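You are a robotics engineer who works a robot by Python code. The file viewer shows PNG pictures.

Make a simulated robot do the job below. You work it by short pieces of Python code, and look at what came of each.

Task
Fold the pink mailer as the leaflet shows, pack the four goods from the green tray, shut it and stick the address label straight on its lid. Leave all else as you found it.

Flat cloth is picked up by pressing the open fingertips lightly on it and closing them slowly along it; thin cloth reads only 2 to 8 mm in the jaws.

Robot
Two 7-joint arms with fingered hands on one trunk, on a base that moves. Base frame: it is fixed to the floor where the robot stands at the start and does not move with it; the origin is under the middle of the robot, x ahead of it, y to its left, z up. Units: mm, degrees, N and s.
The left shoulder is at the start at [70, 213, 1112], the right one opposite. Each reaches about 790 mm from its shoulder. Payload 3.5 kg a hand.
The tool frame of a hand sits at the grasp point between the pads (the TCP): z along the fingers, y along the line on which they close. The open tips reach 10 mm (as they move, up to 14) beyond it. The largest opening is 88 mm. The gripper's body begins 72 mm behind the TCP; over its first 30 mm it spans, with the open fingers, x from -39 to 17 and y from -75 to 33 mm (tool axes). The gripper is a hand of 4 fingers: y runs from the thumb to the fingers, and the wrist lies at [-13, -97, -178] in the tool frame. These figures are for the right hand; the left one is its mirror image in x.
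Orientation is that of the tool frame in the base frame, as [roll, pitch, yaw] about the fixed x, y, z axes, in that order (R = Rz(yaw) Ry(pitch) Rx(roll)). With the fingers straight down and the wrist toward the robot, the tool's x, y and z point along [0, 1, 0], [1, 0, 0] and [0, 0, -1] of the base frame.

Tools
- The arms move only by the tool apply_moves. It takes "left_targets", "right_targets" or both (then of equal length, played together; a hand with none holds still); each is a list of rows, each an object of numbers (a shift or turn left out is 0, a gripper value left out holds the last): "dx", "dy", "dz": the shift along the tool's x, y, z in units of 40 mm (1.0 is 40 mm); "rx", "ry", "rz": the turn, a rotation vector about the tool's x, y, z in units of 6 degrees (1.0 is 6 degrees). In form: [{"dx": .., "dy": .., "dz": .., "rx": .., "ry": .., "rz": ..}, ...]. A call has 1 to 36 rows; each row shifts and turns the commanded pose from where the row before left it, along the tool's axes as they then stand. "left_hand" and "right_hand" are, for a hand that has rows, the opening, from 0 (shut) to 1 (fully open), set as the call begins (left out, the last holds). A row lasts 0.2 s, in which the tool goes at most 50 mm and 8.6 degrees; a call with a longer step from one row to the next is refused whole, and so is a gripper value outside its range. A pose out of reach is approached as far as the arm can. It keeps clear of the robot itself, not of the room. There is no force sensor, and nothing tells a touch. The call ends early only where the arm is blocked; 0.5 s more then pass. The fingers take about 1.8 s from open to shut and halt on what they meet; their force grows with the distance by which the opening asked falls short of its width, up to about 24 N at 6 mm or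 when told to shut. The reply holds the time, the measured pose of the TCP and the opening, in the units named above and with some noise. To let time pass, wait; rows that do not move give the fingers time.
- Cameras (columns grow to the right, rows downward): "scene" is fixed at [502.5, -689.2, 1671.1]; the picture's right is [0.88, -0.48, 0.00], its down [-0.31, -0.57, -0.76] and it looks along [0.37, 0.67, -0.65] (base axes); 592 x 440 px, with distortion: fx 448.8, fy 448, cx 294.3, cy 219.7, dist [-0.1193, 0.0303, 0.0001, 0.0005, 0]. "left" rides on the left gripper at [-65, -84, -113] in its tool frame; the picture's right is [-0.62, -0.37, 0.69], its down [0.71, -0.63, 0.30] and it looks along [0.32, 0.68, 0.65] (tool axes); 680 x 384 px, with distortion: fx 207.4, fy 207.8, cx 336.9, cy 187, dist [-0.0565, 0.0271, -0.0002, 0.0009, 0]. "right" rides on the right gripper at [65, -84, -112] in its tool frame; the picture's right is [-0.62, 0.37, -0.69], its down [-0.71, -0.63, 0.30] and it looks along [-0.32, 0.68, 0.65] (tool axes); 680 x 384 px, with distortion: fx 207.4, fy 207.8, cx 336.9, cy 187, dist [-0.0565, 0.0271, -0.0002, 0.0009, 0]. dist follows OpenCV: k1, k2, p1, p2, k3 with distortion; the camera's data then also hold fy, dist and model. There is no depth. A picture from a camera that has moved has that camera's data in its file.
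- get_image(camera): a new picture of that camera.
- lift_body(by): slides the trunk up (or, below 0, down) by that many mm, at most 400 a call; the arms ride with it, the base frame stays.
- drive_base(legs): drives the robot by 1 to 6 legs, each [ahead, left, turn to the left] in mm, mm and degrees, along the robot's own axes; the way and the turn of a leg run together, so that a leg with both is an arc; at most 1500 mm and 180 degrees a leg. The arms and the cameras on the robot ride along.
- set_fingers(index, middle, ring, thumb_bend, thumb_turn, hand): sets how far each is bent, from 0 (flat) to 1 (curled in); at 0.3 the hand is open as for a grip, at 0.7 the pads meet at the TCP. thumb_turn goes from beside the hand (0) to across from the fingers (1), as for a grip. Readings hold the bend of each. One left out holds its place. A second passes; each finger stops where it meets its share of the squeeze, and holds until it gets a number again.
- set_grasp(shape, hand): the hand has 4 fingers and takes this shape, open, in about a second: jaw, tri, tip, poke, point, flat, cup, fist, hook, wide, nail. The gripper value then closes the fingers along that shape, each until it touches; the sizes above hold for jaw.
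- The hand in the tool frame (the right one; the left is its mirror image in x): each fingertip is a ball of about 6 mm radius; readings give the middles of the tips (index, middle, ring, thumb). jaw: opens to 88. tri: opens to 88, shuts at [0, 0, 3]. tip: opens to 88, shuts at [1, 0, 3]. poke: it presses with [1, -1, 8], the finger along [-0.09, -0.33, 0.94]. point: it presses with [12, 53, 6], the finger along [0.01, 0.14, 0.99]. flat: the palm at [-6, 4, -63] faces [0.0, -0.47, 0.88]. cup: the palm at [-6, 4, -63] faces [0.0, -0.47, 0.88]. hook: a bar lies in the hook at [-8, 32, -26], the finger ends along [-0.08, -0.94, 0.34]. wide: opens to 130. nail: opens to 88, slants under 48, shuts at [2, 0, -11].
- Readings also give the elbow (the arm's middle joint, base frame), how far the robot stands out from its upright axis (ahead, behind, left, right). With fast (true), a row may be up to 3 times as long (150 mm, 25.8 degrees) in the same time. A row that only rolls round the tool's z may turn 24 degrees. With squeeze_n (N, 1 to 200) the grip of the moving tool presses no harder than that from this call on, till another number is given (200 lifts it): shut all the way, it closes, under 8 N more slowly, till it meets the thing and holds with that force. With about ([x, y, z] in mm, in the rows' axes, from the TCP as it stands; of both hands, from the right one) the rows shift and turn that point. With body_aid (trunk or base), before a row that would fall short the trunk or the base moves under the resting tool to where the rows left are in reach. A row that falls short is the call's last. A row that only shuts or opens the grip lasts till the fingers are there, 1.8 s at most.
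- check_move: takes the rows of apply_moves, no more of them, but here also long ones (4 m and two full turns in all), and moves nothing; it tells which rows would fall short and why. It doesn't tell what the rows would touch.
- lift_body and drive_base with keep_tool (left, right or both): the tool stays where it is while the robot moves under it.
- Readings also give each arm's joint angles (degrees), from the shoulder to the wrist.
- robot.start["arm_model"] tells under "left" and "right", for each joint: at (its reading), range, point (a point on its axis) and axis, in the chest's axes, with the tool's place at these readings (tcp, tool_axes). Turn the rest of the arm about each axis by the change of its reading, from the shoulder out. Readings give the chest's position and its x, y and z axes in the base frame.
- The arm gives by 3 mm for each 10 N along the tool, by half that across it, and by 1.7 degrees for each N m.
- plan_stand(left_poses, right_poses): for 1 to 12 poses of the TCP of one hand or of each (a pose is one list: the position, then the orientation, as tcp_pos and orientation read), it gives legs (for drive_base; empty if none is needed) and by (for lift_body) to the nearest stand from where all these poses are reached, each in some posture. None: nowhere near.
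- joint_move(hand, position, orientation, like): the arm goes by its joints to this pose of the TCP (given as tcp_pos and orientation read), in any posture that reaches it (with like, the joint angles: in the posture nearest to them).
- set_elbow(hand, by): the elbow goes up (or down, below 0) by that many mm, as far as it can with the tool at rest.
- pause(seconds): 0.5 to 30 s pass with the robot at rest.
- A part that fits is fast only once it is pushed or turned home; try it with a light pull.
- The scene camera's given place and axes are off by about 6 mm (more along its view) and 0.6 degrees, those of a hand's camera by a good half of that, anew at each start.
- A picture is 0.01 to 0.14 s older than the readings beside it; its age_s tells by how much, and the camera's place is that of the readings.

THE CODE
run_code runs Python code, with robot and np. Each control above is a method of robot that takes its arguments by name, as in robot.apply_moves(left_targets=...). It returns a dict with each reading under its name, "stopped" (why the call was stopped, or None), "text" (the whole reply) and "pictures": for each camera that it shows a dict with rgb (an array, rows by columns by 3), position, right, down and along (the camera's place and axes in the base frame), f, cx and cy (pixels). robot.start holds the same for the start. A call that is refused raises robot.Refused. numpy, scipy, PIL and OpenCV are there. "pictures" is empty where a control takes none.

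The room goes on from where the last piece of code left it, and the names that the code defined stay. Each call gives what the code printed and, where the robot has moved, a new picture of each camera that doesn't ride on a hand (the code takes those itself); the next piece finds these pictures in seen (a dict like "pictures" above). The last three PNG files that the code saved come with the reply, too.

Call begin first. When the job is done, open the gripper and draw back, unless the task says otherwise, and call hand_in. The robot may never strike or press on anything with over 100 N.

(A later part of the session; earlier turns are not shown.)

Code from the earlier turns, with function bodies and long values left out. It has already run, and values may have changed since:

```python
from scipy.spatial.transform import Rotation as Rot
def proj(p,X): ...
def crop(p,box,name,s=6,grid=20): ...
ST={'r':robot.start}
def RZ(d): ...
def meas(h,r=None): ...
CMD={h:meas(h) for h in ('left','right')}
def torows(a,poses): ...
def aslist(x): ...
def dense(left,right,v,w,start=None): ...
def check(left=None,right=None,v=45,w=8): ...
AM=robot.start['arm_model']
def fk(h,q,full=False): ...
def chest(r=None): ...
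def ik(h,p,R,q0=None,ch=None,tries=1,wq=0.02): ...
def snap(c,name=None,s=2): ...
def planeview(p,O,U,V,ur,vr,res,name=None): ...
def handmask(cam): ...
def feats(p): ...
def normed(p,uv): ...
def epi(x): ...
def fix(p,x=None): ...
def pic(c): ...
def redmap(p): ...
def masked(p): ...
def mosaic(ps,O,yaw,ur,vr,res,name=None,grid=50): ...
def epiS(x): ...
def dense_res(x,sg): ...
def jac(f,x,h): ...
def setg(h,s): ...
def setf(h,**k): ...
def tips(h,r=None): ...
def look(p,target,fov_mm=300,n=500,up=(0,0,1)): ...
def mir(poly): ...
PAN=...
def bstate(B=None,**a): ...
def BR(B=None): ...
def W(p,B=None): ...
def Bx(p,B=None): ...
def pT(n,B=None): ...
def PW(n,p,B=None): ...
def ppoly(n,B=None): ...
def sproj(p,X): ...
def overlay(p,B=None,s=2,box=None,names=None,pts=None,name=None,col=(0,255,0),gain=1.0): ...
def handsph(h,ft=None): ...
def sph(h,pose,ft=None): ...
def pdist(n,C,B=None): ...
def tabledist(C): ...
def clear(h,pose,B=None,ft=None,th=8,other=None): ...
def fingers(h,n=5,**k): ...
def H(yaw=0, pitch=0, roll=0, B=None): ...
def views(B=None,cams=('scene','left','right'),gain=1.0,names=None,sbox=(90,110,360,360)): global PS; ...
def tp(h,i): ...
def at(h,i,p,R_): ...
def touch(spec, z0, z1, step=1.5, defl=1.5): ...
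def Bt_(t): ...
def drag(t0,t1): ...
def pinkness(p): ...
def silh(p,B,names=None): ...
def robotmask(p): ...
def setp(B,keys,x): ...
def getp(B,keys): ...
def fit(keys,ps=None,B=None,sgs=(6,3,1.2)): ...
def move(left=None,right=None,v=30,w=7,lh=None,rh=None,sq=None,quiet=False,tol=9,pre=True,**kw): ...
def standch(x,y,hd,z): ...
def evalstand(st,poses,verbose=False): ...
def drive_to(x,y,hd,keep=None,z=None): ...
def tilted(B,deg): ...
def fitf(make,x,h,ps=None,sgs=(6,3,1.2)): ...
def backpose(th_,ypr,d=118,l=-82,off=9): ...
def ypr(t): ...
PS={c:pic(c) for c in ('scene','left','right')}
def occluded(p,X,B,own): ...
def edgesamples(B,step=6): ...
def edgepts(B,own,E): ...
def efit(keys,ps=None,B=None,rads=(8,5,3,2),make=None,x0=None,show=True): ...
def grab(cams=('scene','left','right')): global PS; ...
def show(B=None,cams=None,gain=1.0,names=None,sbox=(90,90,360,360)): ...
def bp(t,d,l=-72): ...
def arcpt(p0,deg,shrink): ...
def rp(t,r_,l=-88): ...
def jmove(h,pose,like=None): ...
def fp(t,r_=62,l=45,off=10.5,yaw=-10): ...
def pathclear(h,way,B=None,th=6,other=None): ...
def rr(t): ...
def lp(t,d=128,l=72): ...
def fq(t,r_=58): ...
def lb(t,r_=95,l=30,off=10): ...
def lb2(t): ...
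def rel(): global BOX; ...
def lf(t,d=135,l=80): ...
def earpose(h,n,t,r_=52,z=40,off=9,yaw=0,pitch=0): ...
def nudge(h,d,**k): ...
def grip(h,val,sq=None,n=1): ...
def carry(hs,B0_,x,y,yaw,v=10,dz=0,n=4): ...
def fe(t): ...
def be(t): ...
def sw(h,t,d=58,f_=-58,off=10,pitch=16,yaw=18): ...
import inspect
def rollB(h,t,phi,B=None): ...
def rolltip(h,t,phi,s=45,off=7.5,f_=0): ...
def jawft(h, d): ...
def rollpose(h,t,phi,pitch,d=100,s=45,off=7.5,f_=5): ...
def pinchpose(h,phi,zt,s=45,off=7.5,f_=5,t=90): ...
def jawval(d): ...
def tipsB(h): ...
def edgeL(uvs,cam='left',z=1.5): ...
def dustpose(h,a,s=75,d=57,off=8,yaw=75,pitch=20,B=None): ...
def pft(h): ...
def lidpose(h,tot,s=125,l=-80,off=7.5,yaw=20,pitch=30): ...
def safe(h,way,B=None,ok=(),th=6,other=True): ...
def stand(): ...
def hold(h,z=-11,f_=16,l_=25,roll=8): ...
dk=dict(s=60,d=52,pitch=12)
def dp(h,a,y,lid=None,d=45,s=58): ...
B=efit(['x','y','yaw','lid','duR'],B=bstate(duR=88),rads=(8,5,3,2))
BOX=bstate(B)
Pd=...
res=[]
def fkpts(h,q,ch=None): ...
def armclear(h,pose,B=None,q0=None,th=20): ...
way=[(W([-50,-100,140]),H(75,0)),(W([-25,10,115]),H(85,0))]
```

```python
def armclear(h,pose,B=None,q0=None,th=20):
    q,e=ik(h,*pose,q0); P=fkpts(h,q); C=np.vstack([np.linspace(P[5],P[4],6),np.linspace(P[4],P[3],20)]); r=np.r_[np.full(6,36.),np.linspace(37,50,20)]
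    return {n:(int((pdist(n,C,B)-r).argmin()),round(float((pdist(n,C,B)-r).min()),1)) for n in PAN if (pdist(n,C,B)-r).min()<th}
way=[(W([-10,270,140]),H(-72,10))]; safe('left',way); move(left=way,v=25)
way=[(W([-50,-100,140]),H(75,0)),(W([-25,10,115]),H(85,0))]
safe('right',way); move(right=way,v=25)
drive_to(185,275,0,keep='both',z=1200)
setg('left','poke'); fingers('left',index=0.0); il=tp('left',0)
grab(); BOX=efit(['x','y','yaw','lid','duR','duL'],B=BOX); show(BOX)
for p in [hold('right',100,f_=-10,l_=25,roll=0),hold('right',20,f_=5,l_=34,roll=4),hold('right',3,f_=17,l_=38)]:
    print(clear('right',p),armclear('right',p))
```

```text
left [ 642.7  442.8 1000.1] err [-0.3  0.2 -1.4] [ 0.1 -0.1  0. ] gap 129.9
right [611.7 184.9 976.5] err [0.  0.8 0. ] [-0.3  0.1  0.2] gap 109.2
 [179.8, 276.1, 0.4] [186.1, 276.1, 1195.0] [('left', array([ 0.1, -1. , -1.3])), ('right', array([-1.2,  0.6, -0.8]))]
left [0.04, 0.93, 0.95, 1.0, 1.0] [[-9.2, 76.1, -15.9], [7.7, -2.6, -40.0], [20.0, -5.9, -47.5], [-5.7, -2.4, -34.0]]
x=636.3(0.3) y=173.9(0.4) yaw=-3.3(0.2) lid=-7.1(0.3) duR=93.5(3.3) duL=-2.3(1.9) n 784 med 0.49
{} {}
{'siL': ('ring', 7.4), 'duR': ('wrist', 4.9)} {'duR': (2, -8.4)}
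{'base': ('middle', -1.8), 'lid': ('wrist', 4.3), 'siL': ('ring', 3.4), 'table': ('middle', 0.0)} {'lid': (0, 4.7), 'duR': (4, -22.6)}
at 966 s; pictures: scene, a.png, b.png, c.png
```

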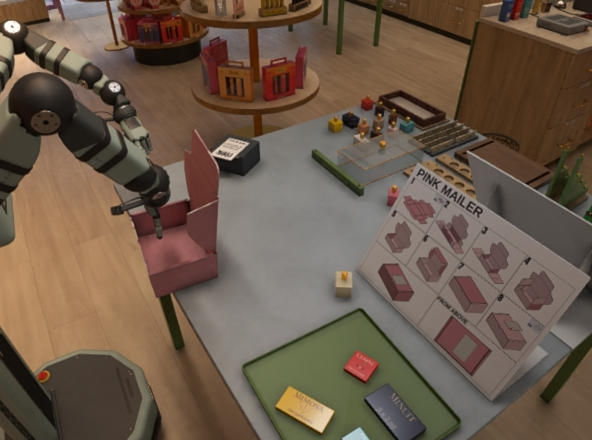

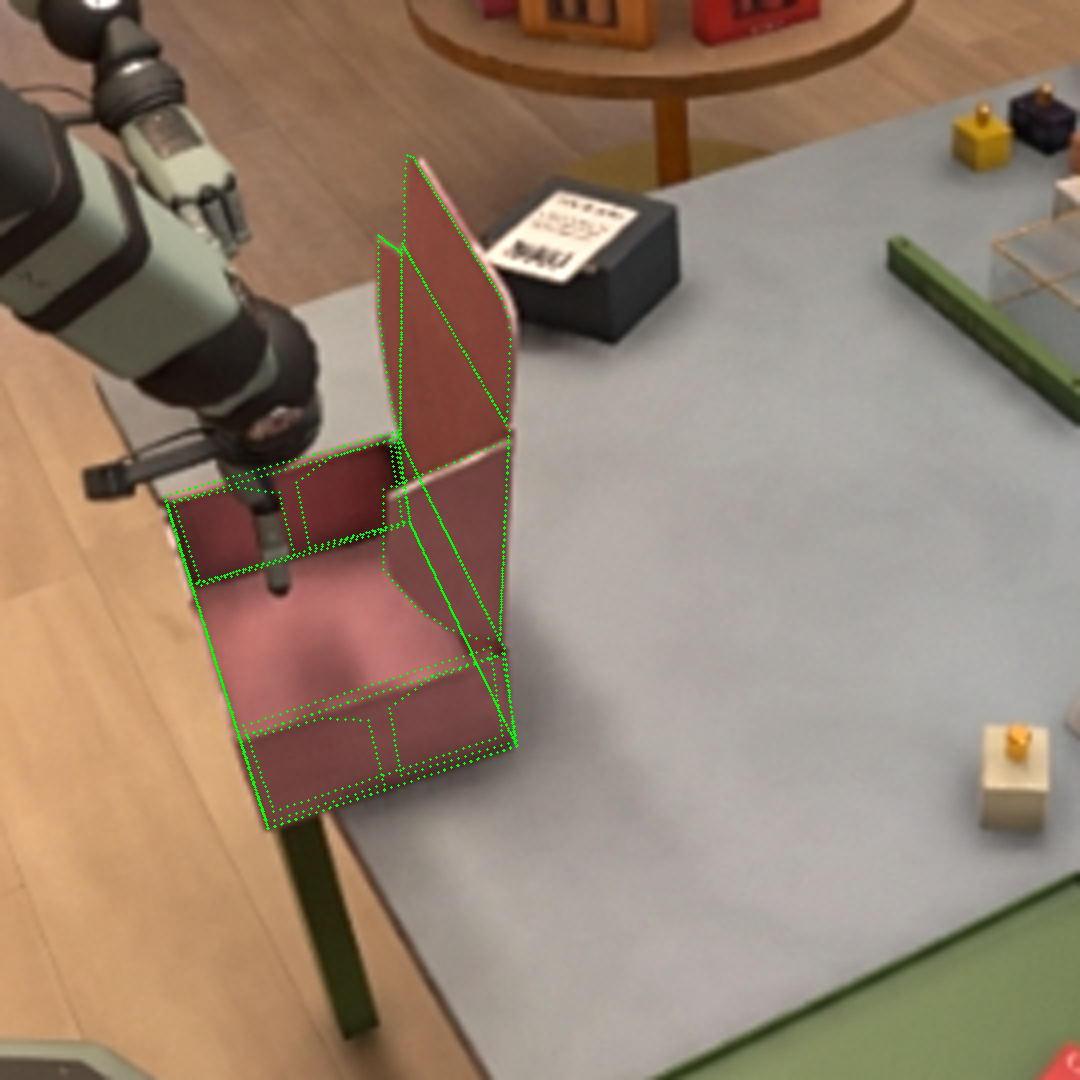

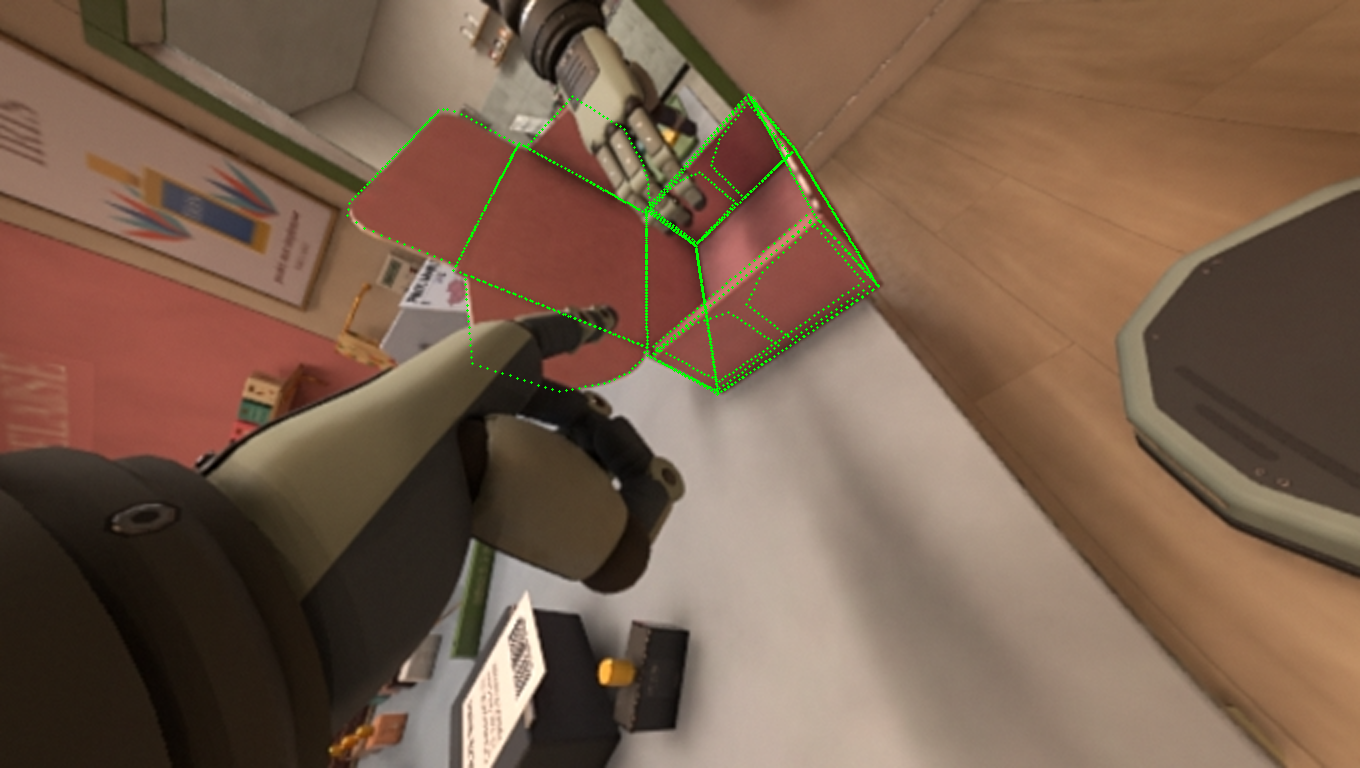

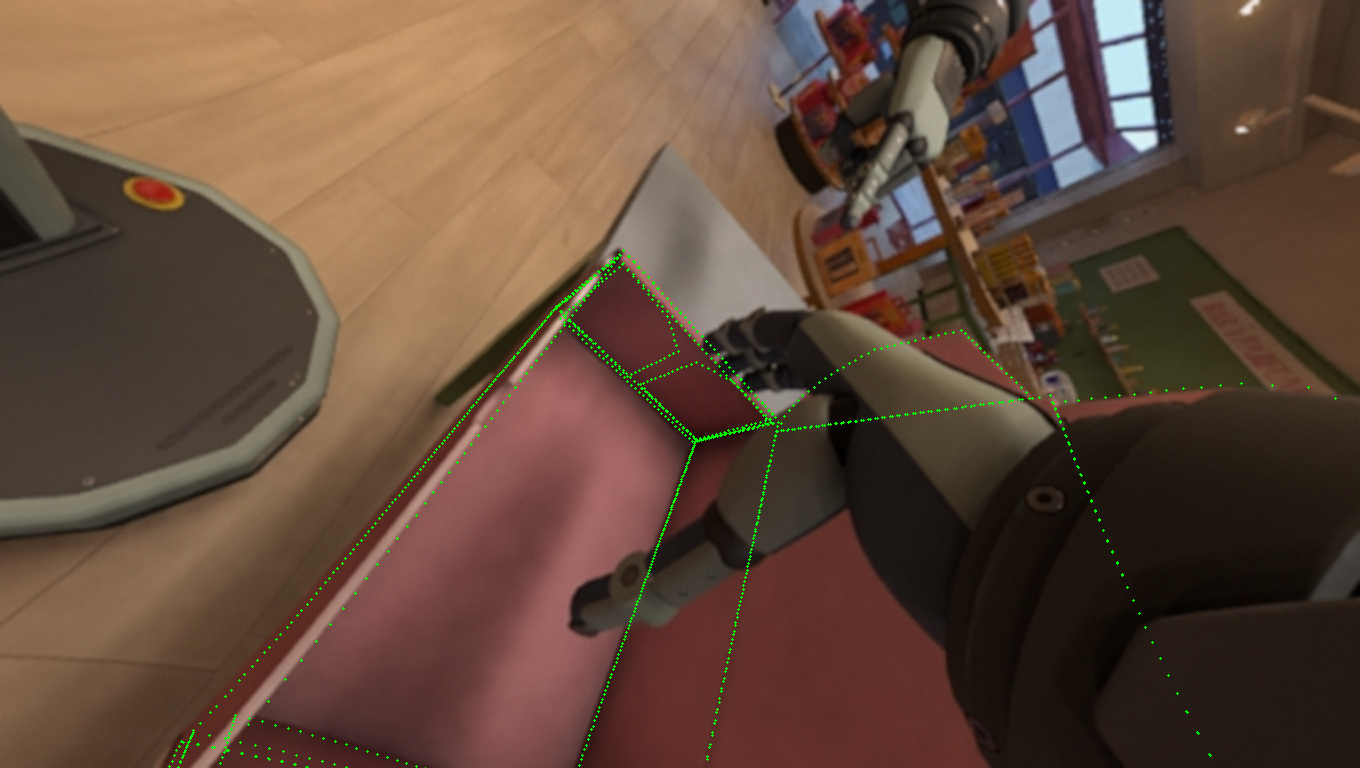

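```python
BOX=bstate(duR=89,duL=0)
def armclear(h,pose,B=None,q0=None,th=20,ch=None):
    q,e=ik(h,*pose,q0,ch); P=fkpts(h,q,ch); C=np.vstack([np.linspace(P[5],P[4],6),np.linspace(P[4],P[3],20)]); r=np.r_[np.full(6,36.),np.linspace(37,50,20)]
    return {n:(int((pdist(n,C,B)-r).argmin()),round(float((pdist(n,C,B)-r).min()),1)) for n in PAN if (pdist(n,C,B)-r).min()<th},q.round(),Bx(P[4]).round(),Bx(P[3]).round()
for st in [stand(),(180,340,0,1195),(180,340,0,1260),(200,330,-15,1230)]:
  for l_,z,f_ in [(38,3,17),(50,9,17)]:
    print(st,l_,armclear('right',hold('right',z,f_=f_,l_=l_),ch=standch(*st)))
```

```text
(179.8, 275.9, 0.4, 1195.0) 38 ({'lid': (0, 4.7), 'duR': (4, -18.8)}, array([110.,   9.,  13.,  87., -25., -29., -75.]), array([  27., -104.,  227.]), array([ -91., -153.,  410.]))
(179.8, 275.9, 0.4, 1195.0) 50 ({'lid': (0, 5.7), 'duR': (6, -6.5)}, array([111.,   8.,  14.,  87., -25., -29., -73.]), array([ 28., -93., 232.]), array([ -91., -147.,  414.]))
(180, 340, 0, 1195) 38 ({'lid': (0, 4.7), 'duR': (4, -15.9)}, array([111.,  15.,   8.,  87., -27., -33., -80.]), array([  22., -100.,  227.]), array([-101., -127.,  411.]))
(180, 340, 0, 1195) 50 ({'lid': (0, 5.6), 'duR': (6, -3.4)}, array([112.,  14.,   9.,  87., -27., -33., -79.]), array([ 22., -89., 232.]), array([-101., -121.,  416.]))
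(180, 340, 0, 1260) 38 ({'lid': (0, 4.7), 'duR': (4, -14.9)}, array([100.,  14.,  10.,  78., -28., -32., -82.]), array([  24., -100.,  228.]), array([ -91., -122.,  419.]))
(180, 340, 0, 1260) 50 ({'lid': (0, 5.7), 'duR': (4, -2.3)}, array([101.,  13.,  10.,  79., -28., -31., -81.]), array([ 24., -89., 234.]), array([ -90., -115.,  424.]))
(200, 330, -15, 1230) 38 ({'lid': (0, 4.7), 'duR': (4, -15.9)}, array([100.,  -2.,  17.,  70., -25., -39., -78.]), array([  16., -100.,  223.]), array([-125., -135.,  392.]))
(200, 330, -15, 1230) 50 ({'lid': (0, 5.7), 'duR': (6, -4.1)}, array([101.,  -3.,  18.,  71., -25., -38., -77.]), array([ 17., -89., 228.]), array([-125., -128.,  397.]))
at 966 s; pictures: none, as the robot has not moved
```

```python
Pd=[('left',dustpose('left',a,s=58,d=50,yaw=y,pitch=12)) for a,y in [(-20,92),(60,72),(125,46)]]+[('right',hold('right',5,f_=11,l_=47))]
for st in [(190,340,0,1250),(200,340,0,1230)]: print(st,evalstand(st,Pd),armclear('right',Pd[-1][1],ch=standch(*st)))
drive_to(195,340,0,keep='both',z=1240)
grip('right',0.73)
way=[hold('right',100,f_=-15,l_=30,roll=0),hold('right',25,f_=-5,l_=42,roll=4),hold('right',14,f_=11,l_=47)]
print([armclear('right',p)[0] for p in way]); print(safe('right',way,ok=('siL','base','lid','table')))
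move(right=way,v=16)
move(right=hold('right',-2,f_=11,l_=47),v=6,tol=13); print(tipsB('right'))
grab(); B=efit(['x','y','yaw','lid','duR','duL'],B=BOX); show(B)
```

```text
(190, 340, 0, 1250) 26.663025306399703 ({'lid': (0, 10.9), 'duR': (4, -5.8)}, array([103.,  14.,   8.,  85., -28., -28., -83.]), array([ 22., -92., 232.]), array([ -82., -117.,  428.]))
(200, 340, 0, 1230) 23.02660368953667 ({'lid': (0, 10.9), 'duR': (4, -5.8)}, array([108.,  14.,   7.,  90., -28., -27., -83.]), array([ 23., -92., 232.]), array([ -76., -119.,  431.]))
 [198.2, 339.7, -0.1] [203.4, 339.0, 1238.6] [('left', array([-0.4, -0.2, -1.3])), ('right', array([1. , 0. , 0.4]))]
right gap 95.1 [[4.7, 53.1, 0.7], [-8.7, 52.4, 0.8], [-23.0, 53.4, -1.3], [-0.5, -53.3, -1.0]]
[{}, {'duR': (2, 9.7)}, {'lid': (0, 12.3), 'duR': (4, -0.4)}]
{'siL': ('ring', 3.0, 0.9285714285714286), 'base': ('middle', 6.0, 0.9285714285714286)}
right [647.1 220.3 874.6] err [-2.9  0.1 -0.9] [-0.1  0.1 -0.1] gap 95.6
right [649.9 221.1 869.4] err [-0.1  0.9  9.9] [ 1.4 -1.1 -0.2] gap 96.3
[array([  6.3, 101. ,   9.2]), array([ 18.7, 100.8,   8.2]), array([ 34.1, 101.3,   7.8]), array([11.3, -5.4,  7.4])]
x=637.2(0.3) y=176.1(0.6) yaw=-3.6(0.2) lid=-5.3(0.3) duR=88.0(8.0) duL=-2.0(1.3) n 645 med 0.49
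at 976 s; pictures: scene, a.png, b.png, c.png
```

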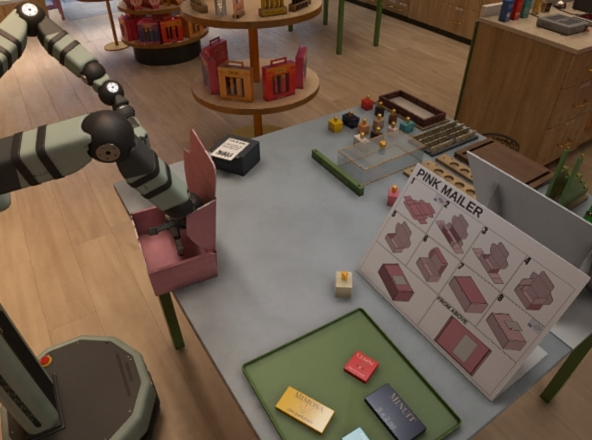

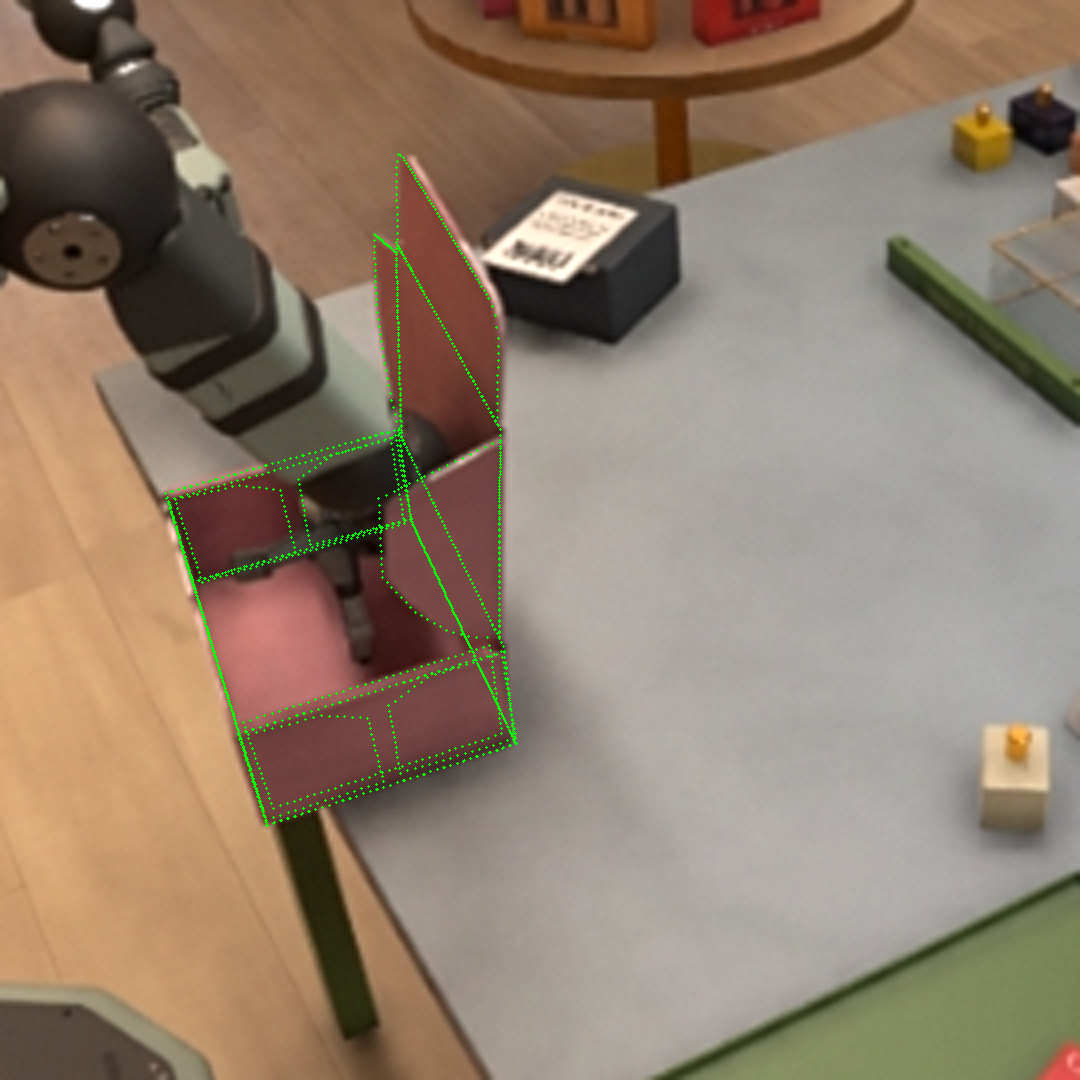

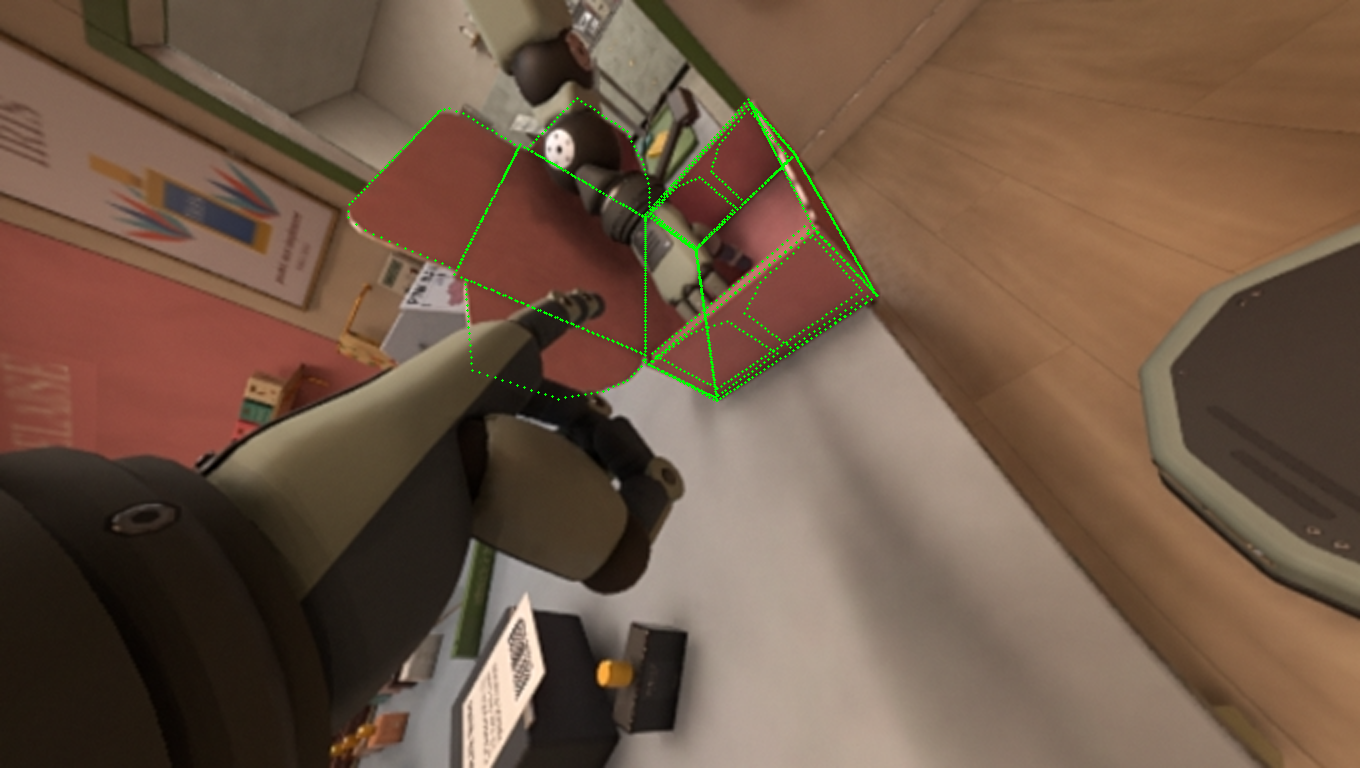

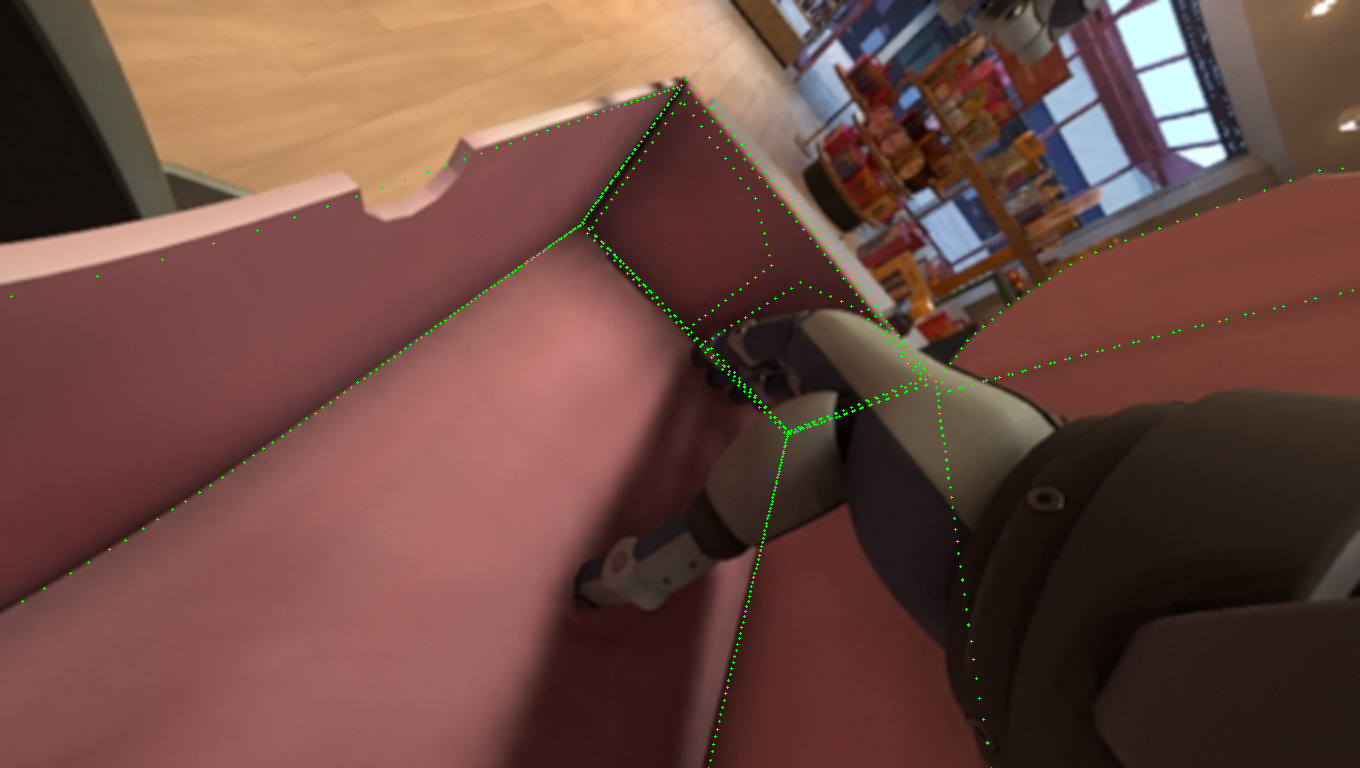

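```python
BOX=bstate(B,duR=88); il=tp('left',0); print(il)
p0=dustpose('left',-20,yaw=92,**dk)
way=[(p0[0]+RZ(BOX['yaw'])@[-40,70,25],H(-82,12)),(p0[0]+RZ(BOX['yaw'])@[6,45,10],p0[1]),p0]
print(pathclear('left',way))
safe('left',way,th=2)
move(left=way,v=20)
move(left=[dustpose('left',a,yaw=y,**dk) for a,y in [(-5,91),(8,90),(22,86),(38,82),(55,77)]],v=7,w=3)
grab(); B=efit(['x','y','yaw','lid','duL'],B=bstate(duL=48,lid=-1),rads=(8,5,3,2)); show(B)
```

```text
[-10.   80.5 -20.7]
{}
left [774.6 397.4 959.5] err [-1.6  1.4 -0.3] [ 0.3 -0.1  0.2] gap 69.3
left [692.8 395.8 969. ] err [-0.6  3.6  1.2] [ 0.  -0.1  0.2] gap 70.6
x=636.9(0.3) y=176.2(0.6) yaw=-4.1(0.1) lid=-5.3(0.3) duL=58.4(1.8) n 714 med 0.51
at 983 s; pictures: scene, a.png, b.png, c.png
```

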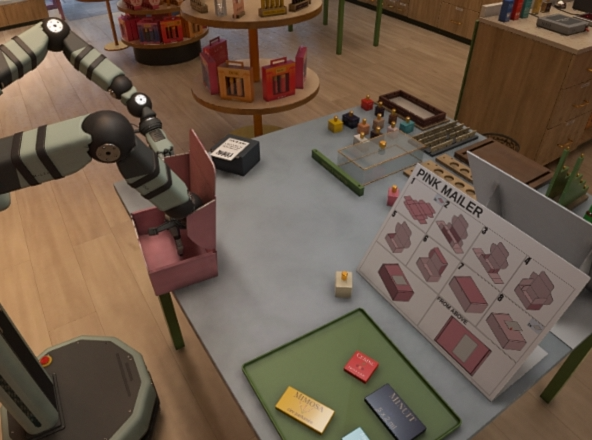

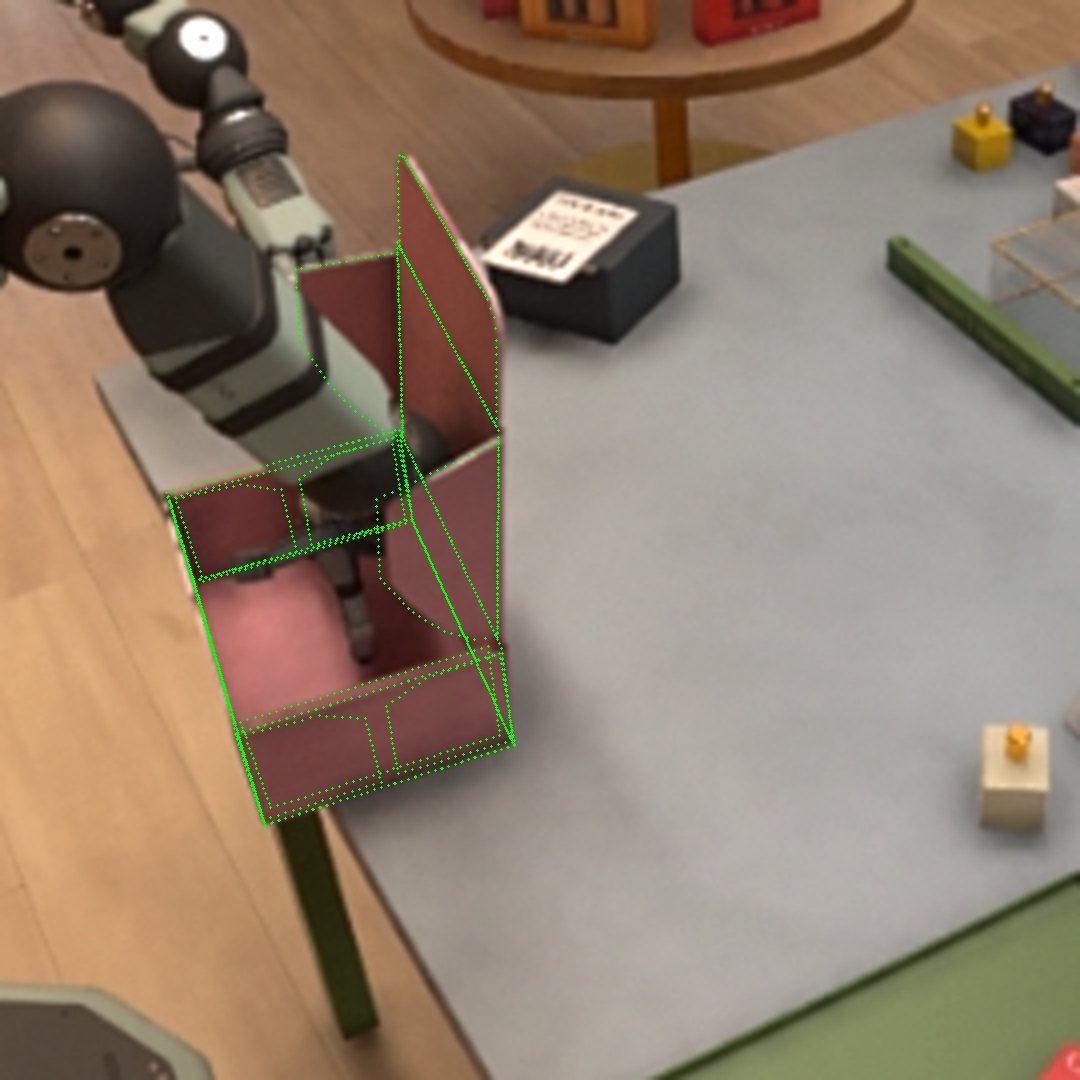

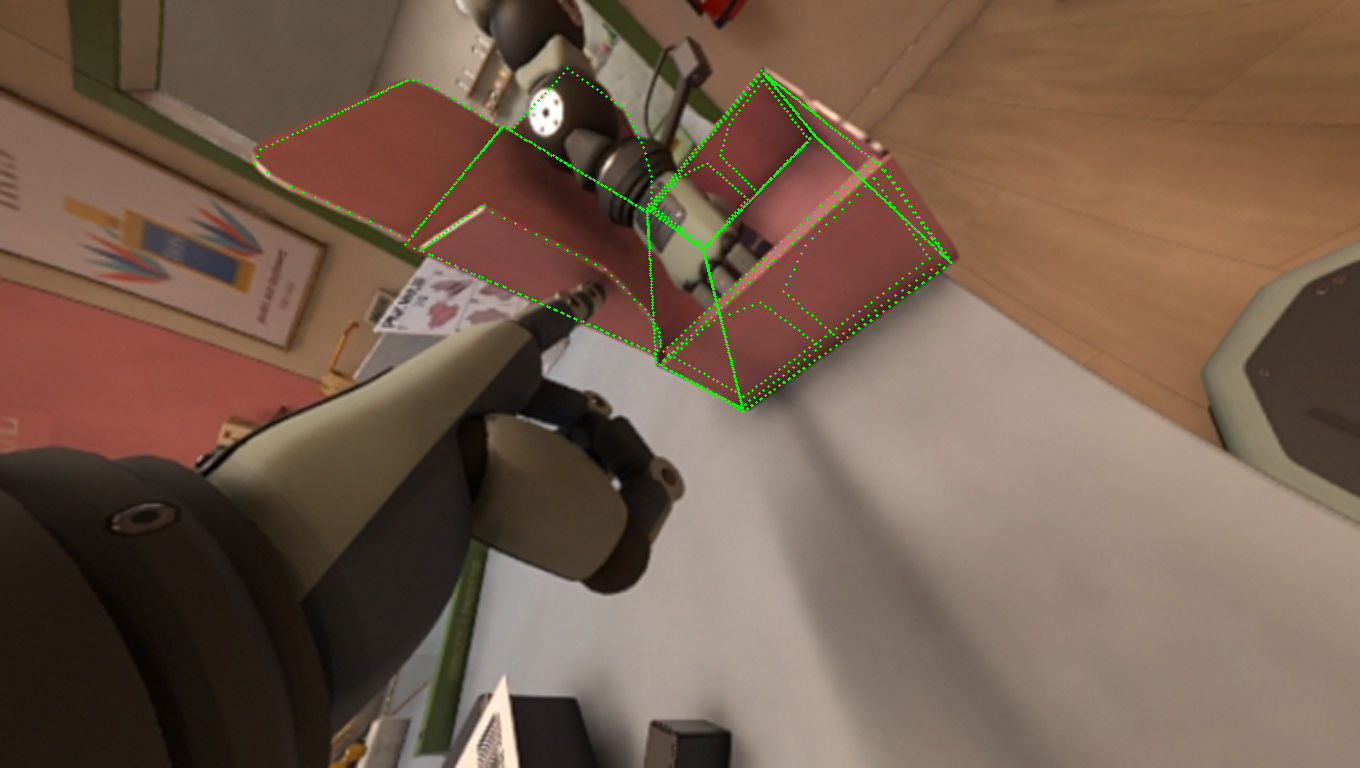

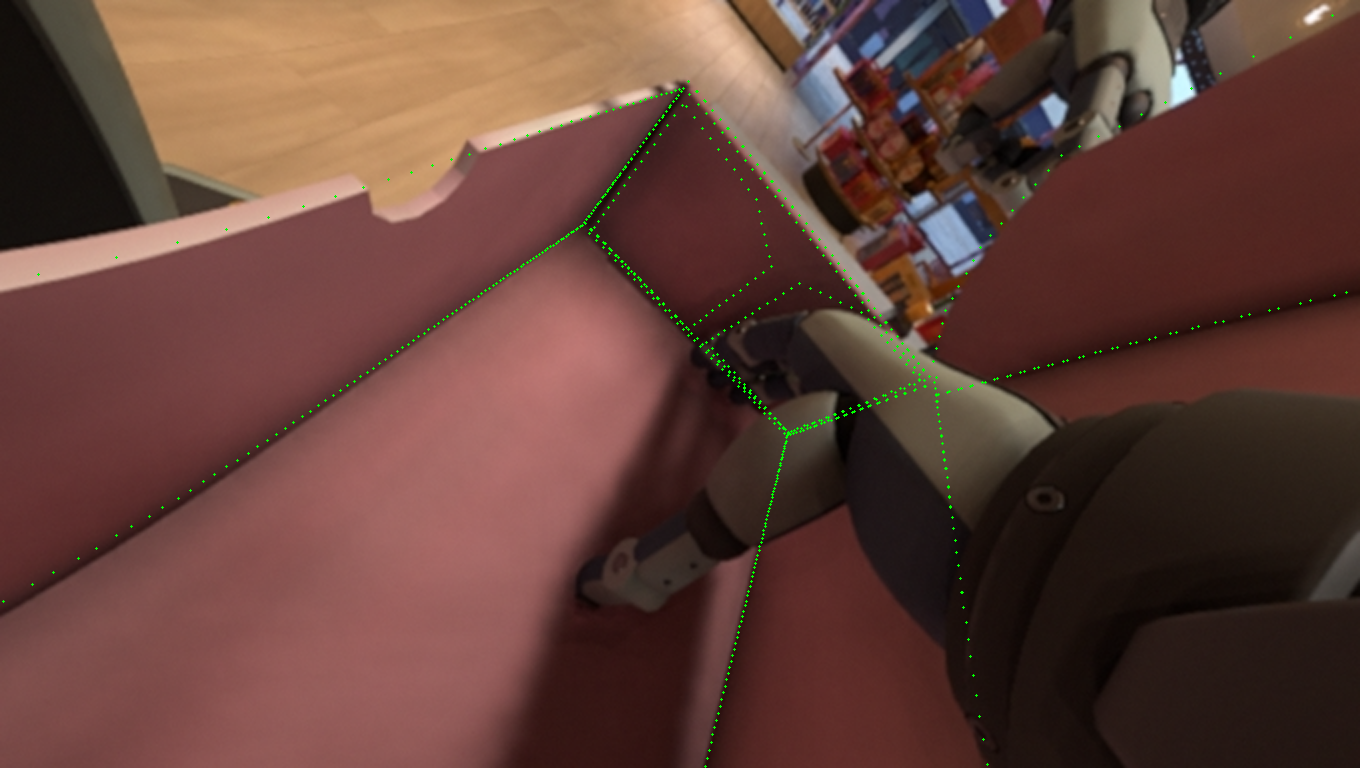

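```python
BOX=bstate(duL=58)
print('holder vs flap',clear('right',meas('right'),bstate(duL=130,lid=-12),th=15))
way=[dustpose('left',22,yaw=78,**dk),dp('left',24,72,d=42),dp('left',50,66,d=42),dp('left',68,62,d=43),dp('left',85,58,d=44),dp('left',100,54,-8),dp('left',113,50,-10),dp('left',125,46,-13)]
print(safe('left',way,bstate(duL=135,lid=-13),ok=('duL',)))
move(left=way,v=7,w=3)
grab(); B=efit(['x','y','yaw','lid','duL'],B=bstate(duL=122,lid=-12),rads=(8,5,3,2)); overlay(PS['right'],B,s=2,name='c.png')
move(left=[dp('left',110,50,-10),dp('left',90,56),dp('left',66,60)],v=9,w=3)
grab(); B=efit(['x','y','yaw','lid','duL'],B=bstate(duL=88),rads=(8,5,3,2)); show(B,cams=['scene','left'])
```

```text
holder vs flap {'base': ('thumb', 1.6), 'feL': ('index', 13.8), 'beL': ('middle', 10.6), 'soL': ('middle', 13.1), 'siL': ('middle', 3.5), 'table': ('thumb', 3.4)}
{}
left [654.6 329.  972.2] err [-2.1  4.6  2. ] [-0.2 -0.1 -0.3] gap 67.9
x=638.4(0.3) y=177.1(0.3) yaw=-3.9(0.1) lid=-5.4(0.2) duL=130.4(0.8) n 656 med 0.46
left [668.4 380.3 966.1] err [-2.4  2.8  0.3] [-0.1 -0.2 -0. ] gap 68.8
x=638.7(0.3) y=177.9(0.5) yaw=-3.8(0.2) lid=-5.6(0.2) duL=-267.0(1.6) n 665 med 0.48
at 991 s; pictures: scene, c.png, a.png, b.png
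```

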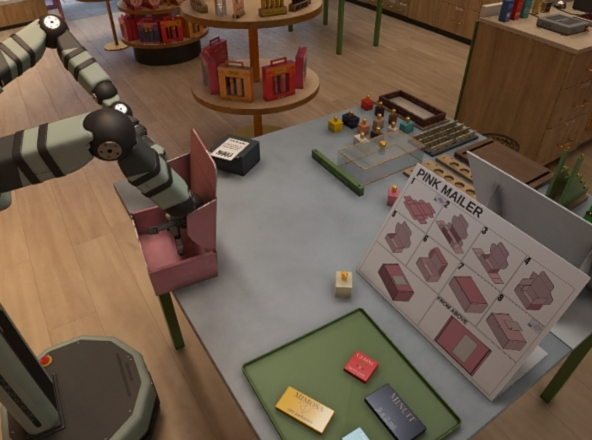

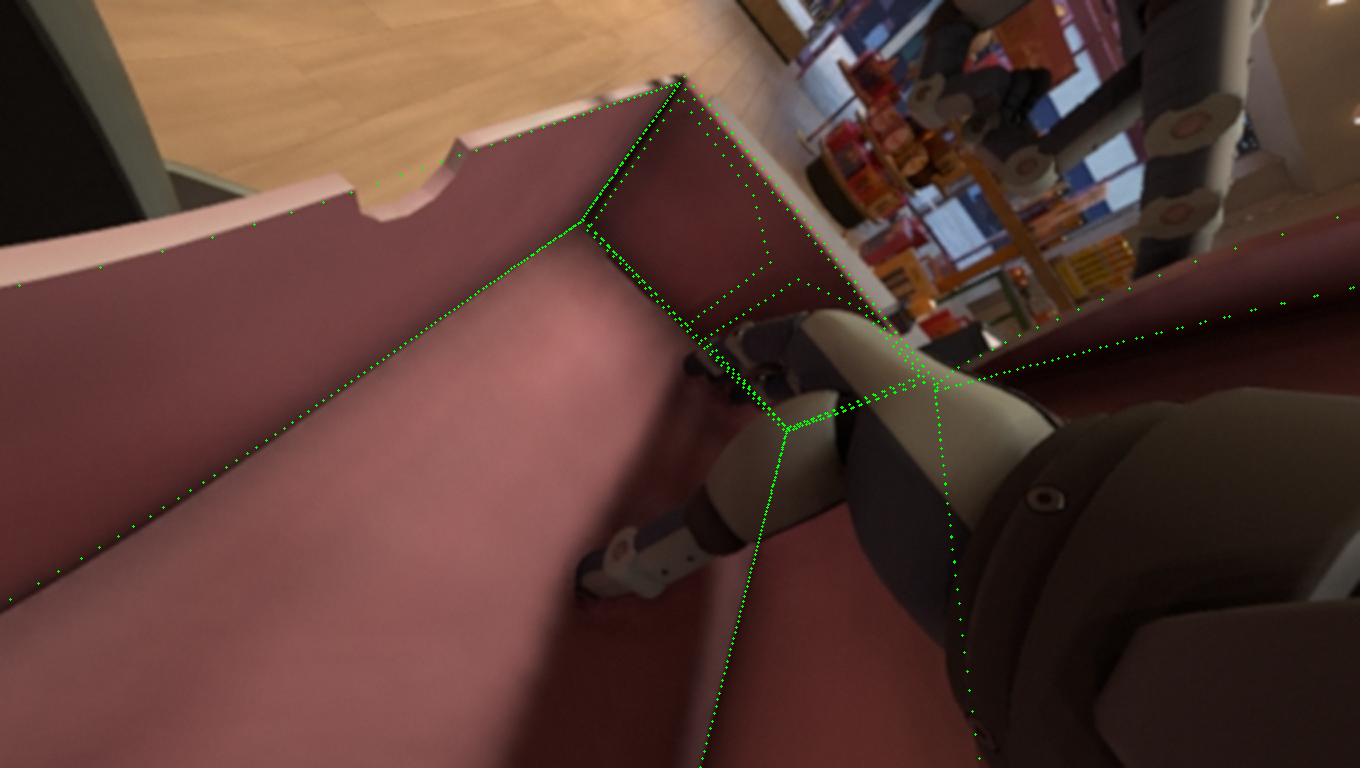

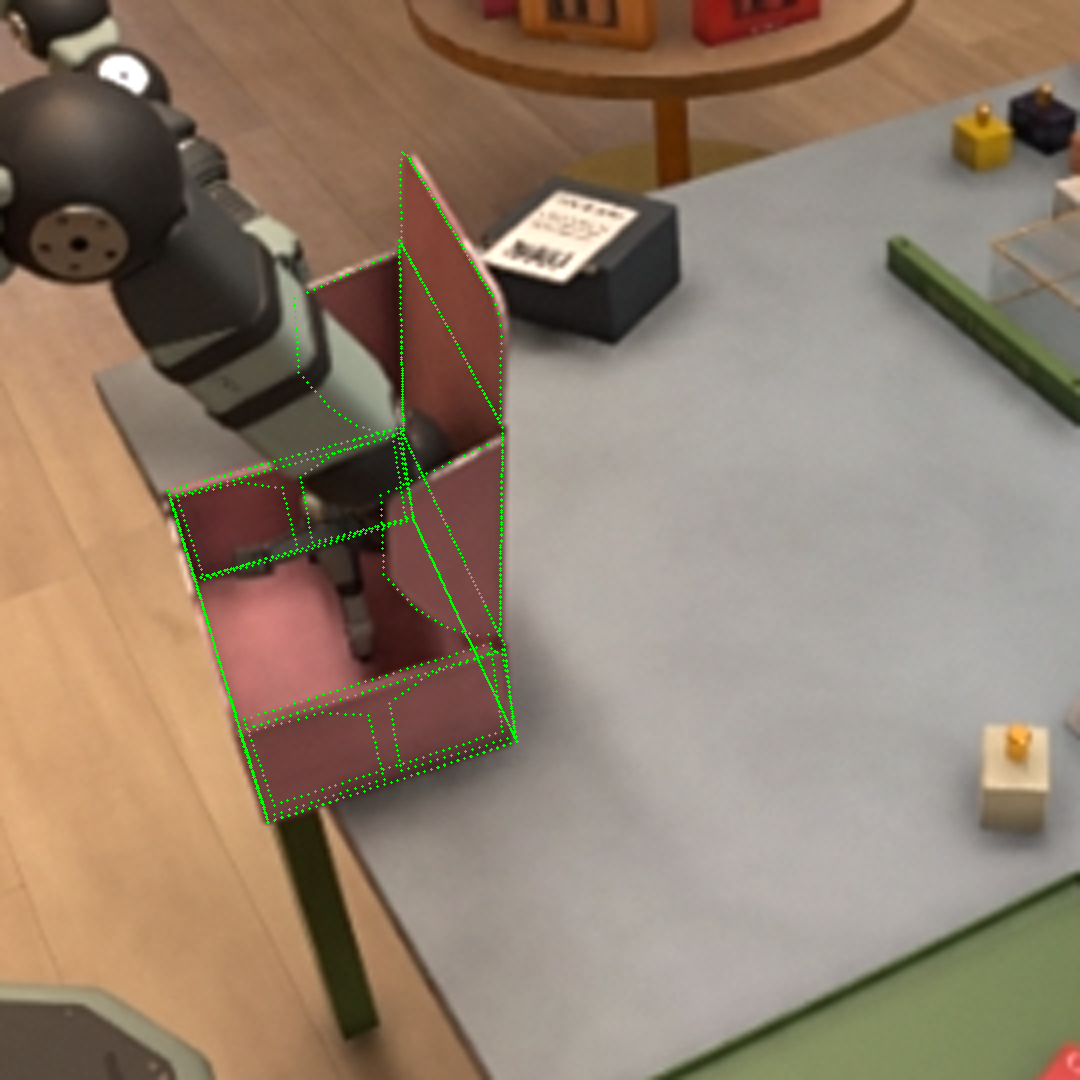

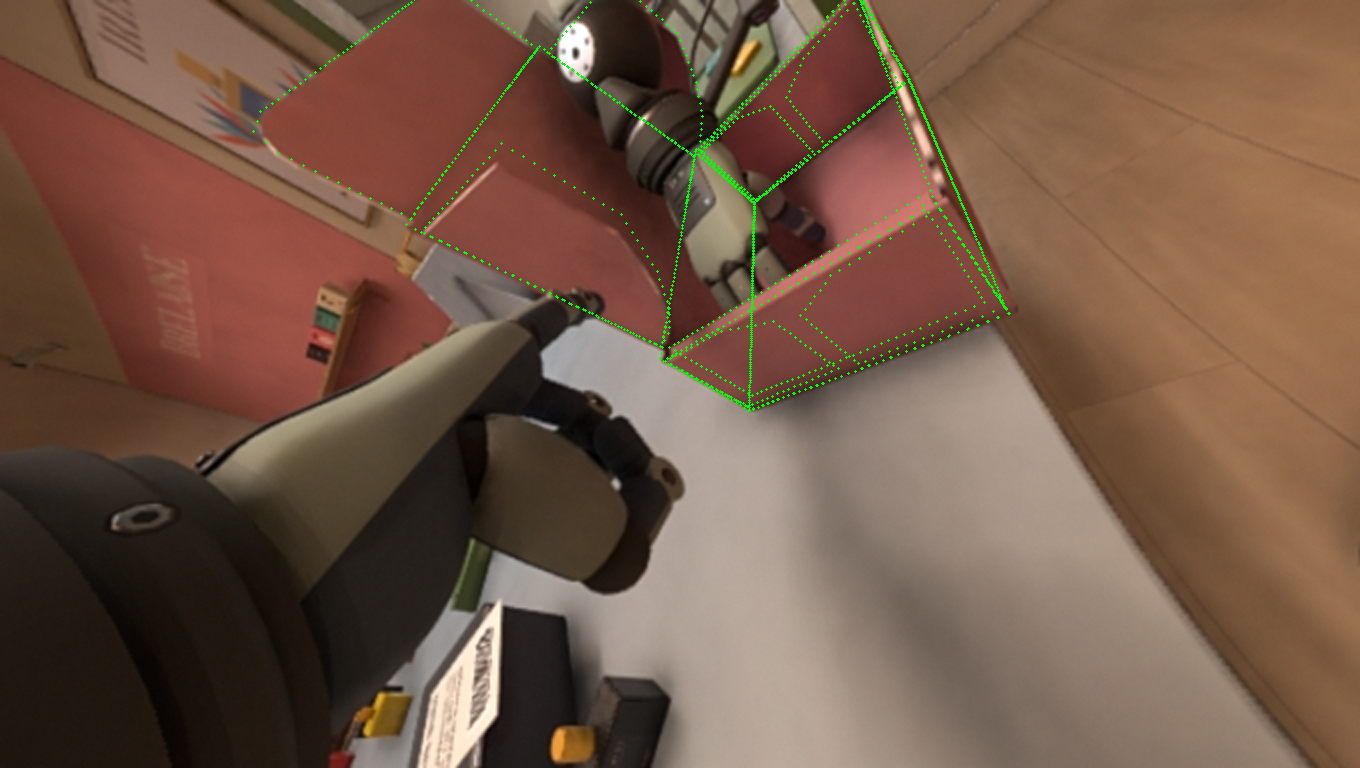

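```python
B=bstate(B,duL=85)
for a in (78,82,86,90,94):
    X=PW('duL',[274,176,0],bstate(B,duL=a)); X2=PW('duL',[220,176,0],bstate(B,duL=a)); print(a,proj(PS['left'],X).round(1),proj(PS['left'],X2).round(1),proj(PS['right'],PW('duL',[190,158,0],bstate(B,duL=a))).round(1))
crop(PS['left'],(200,55,350,190),'a.png',s=7,grid=10)
overlay(PS['right'],B,s=2,name='b.png')
```

```text
78 [241.6  85.5] [305.3 121.1] [490.4 121.8]
82 [244.1  81.2] [306.8 116.9] [490.9 123.1]
86 [246.5  77.2] [308.2 113. ] [491.6 124.7]
90 [248.7  73.8] [309.3 109.4] [492.4 126.6]
94 [250.8  70.7] [310.3 106.1] [493.4 129. ]
at 991 s; pictures: a.png, b.png
```

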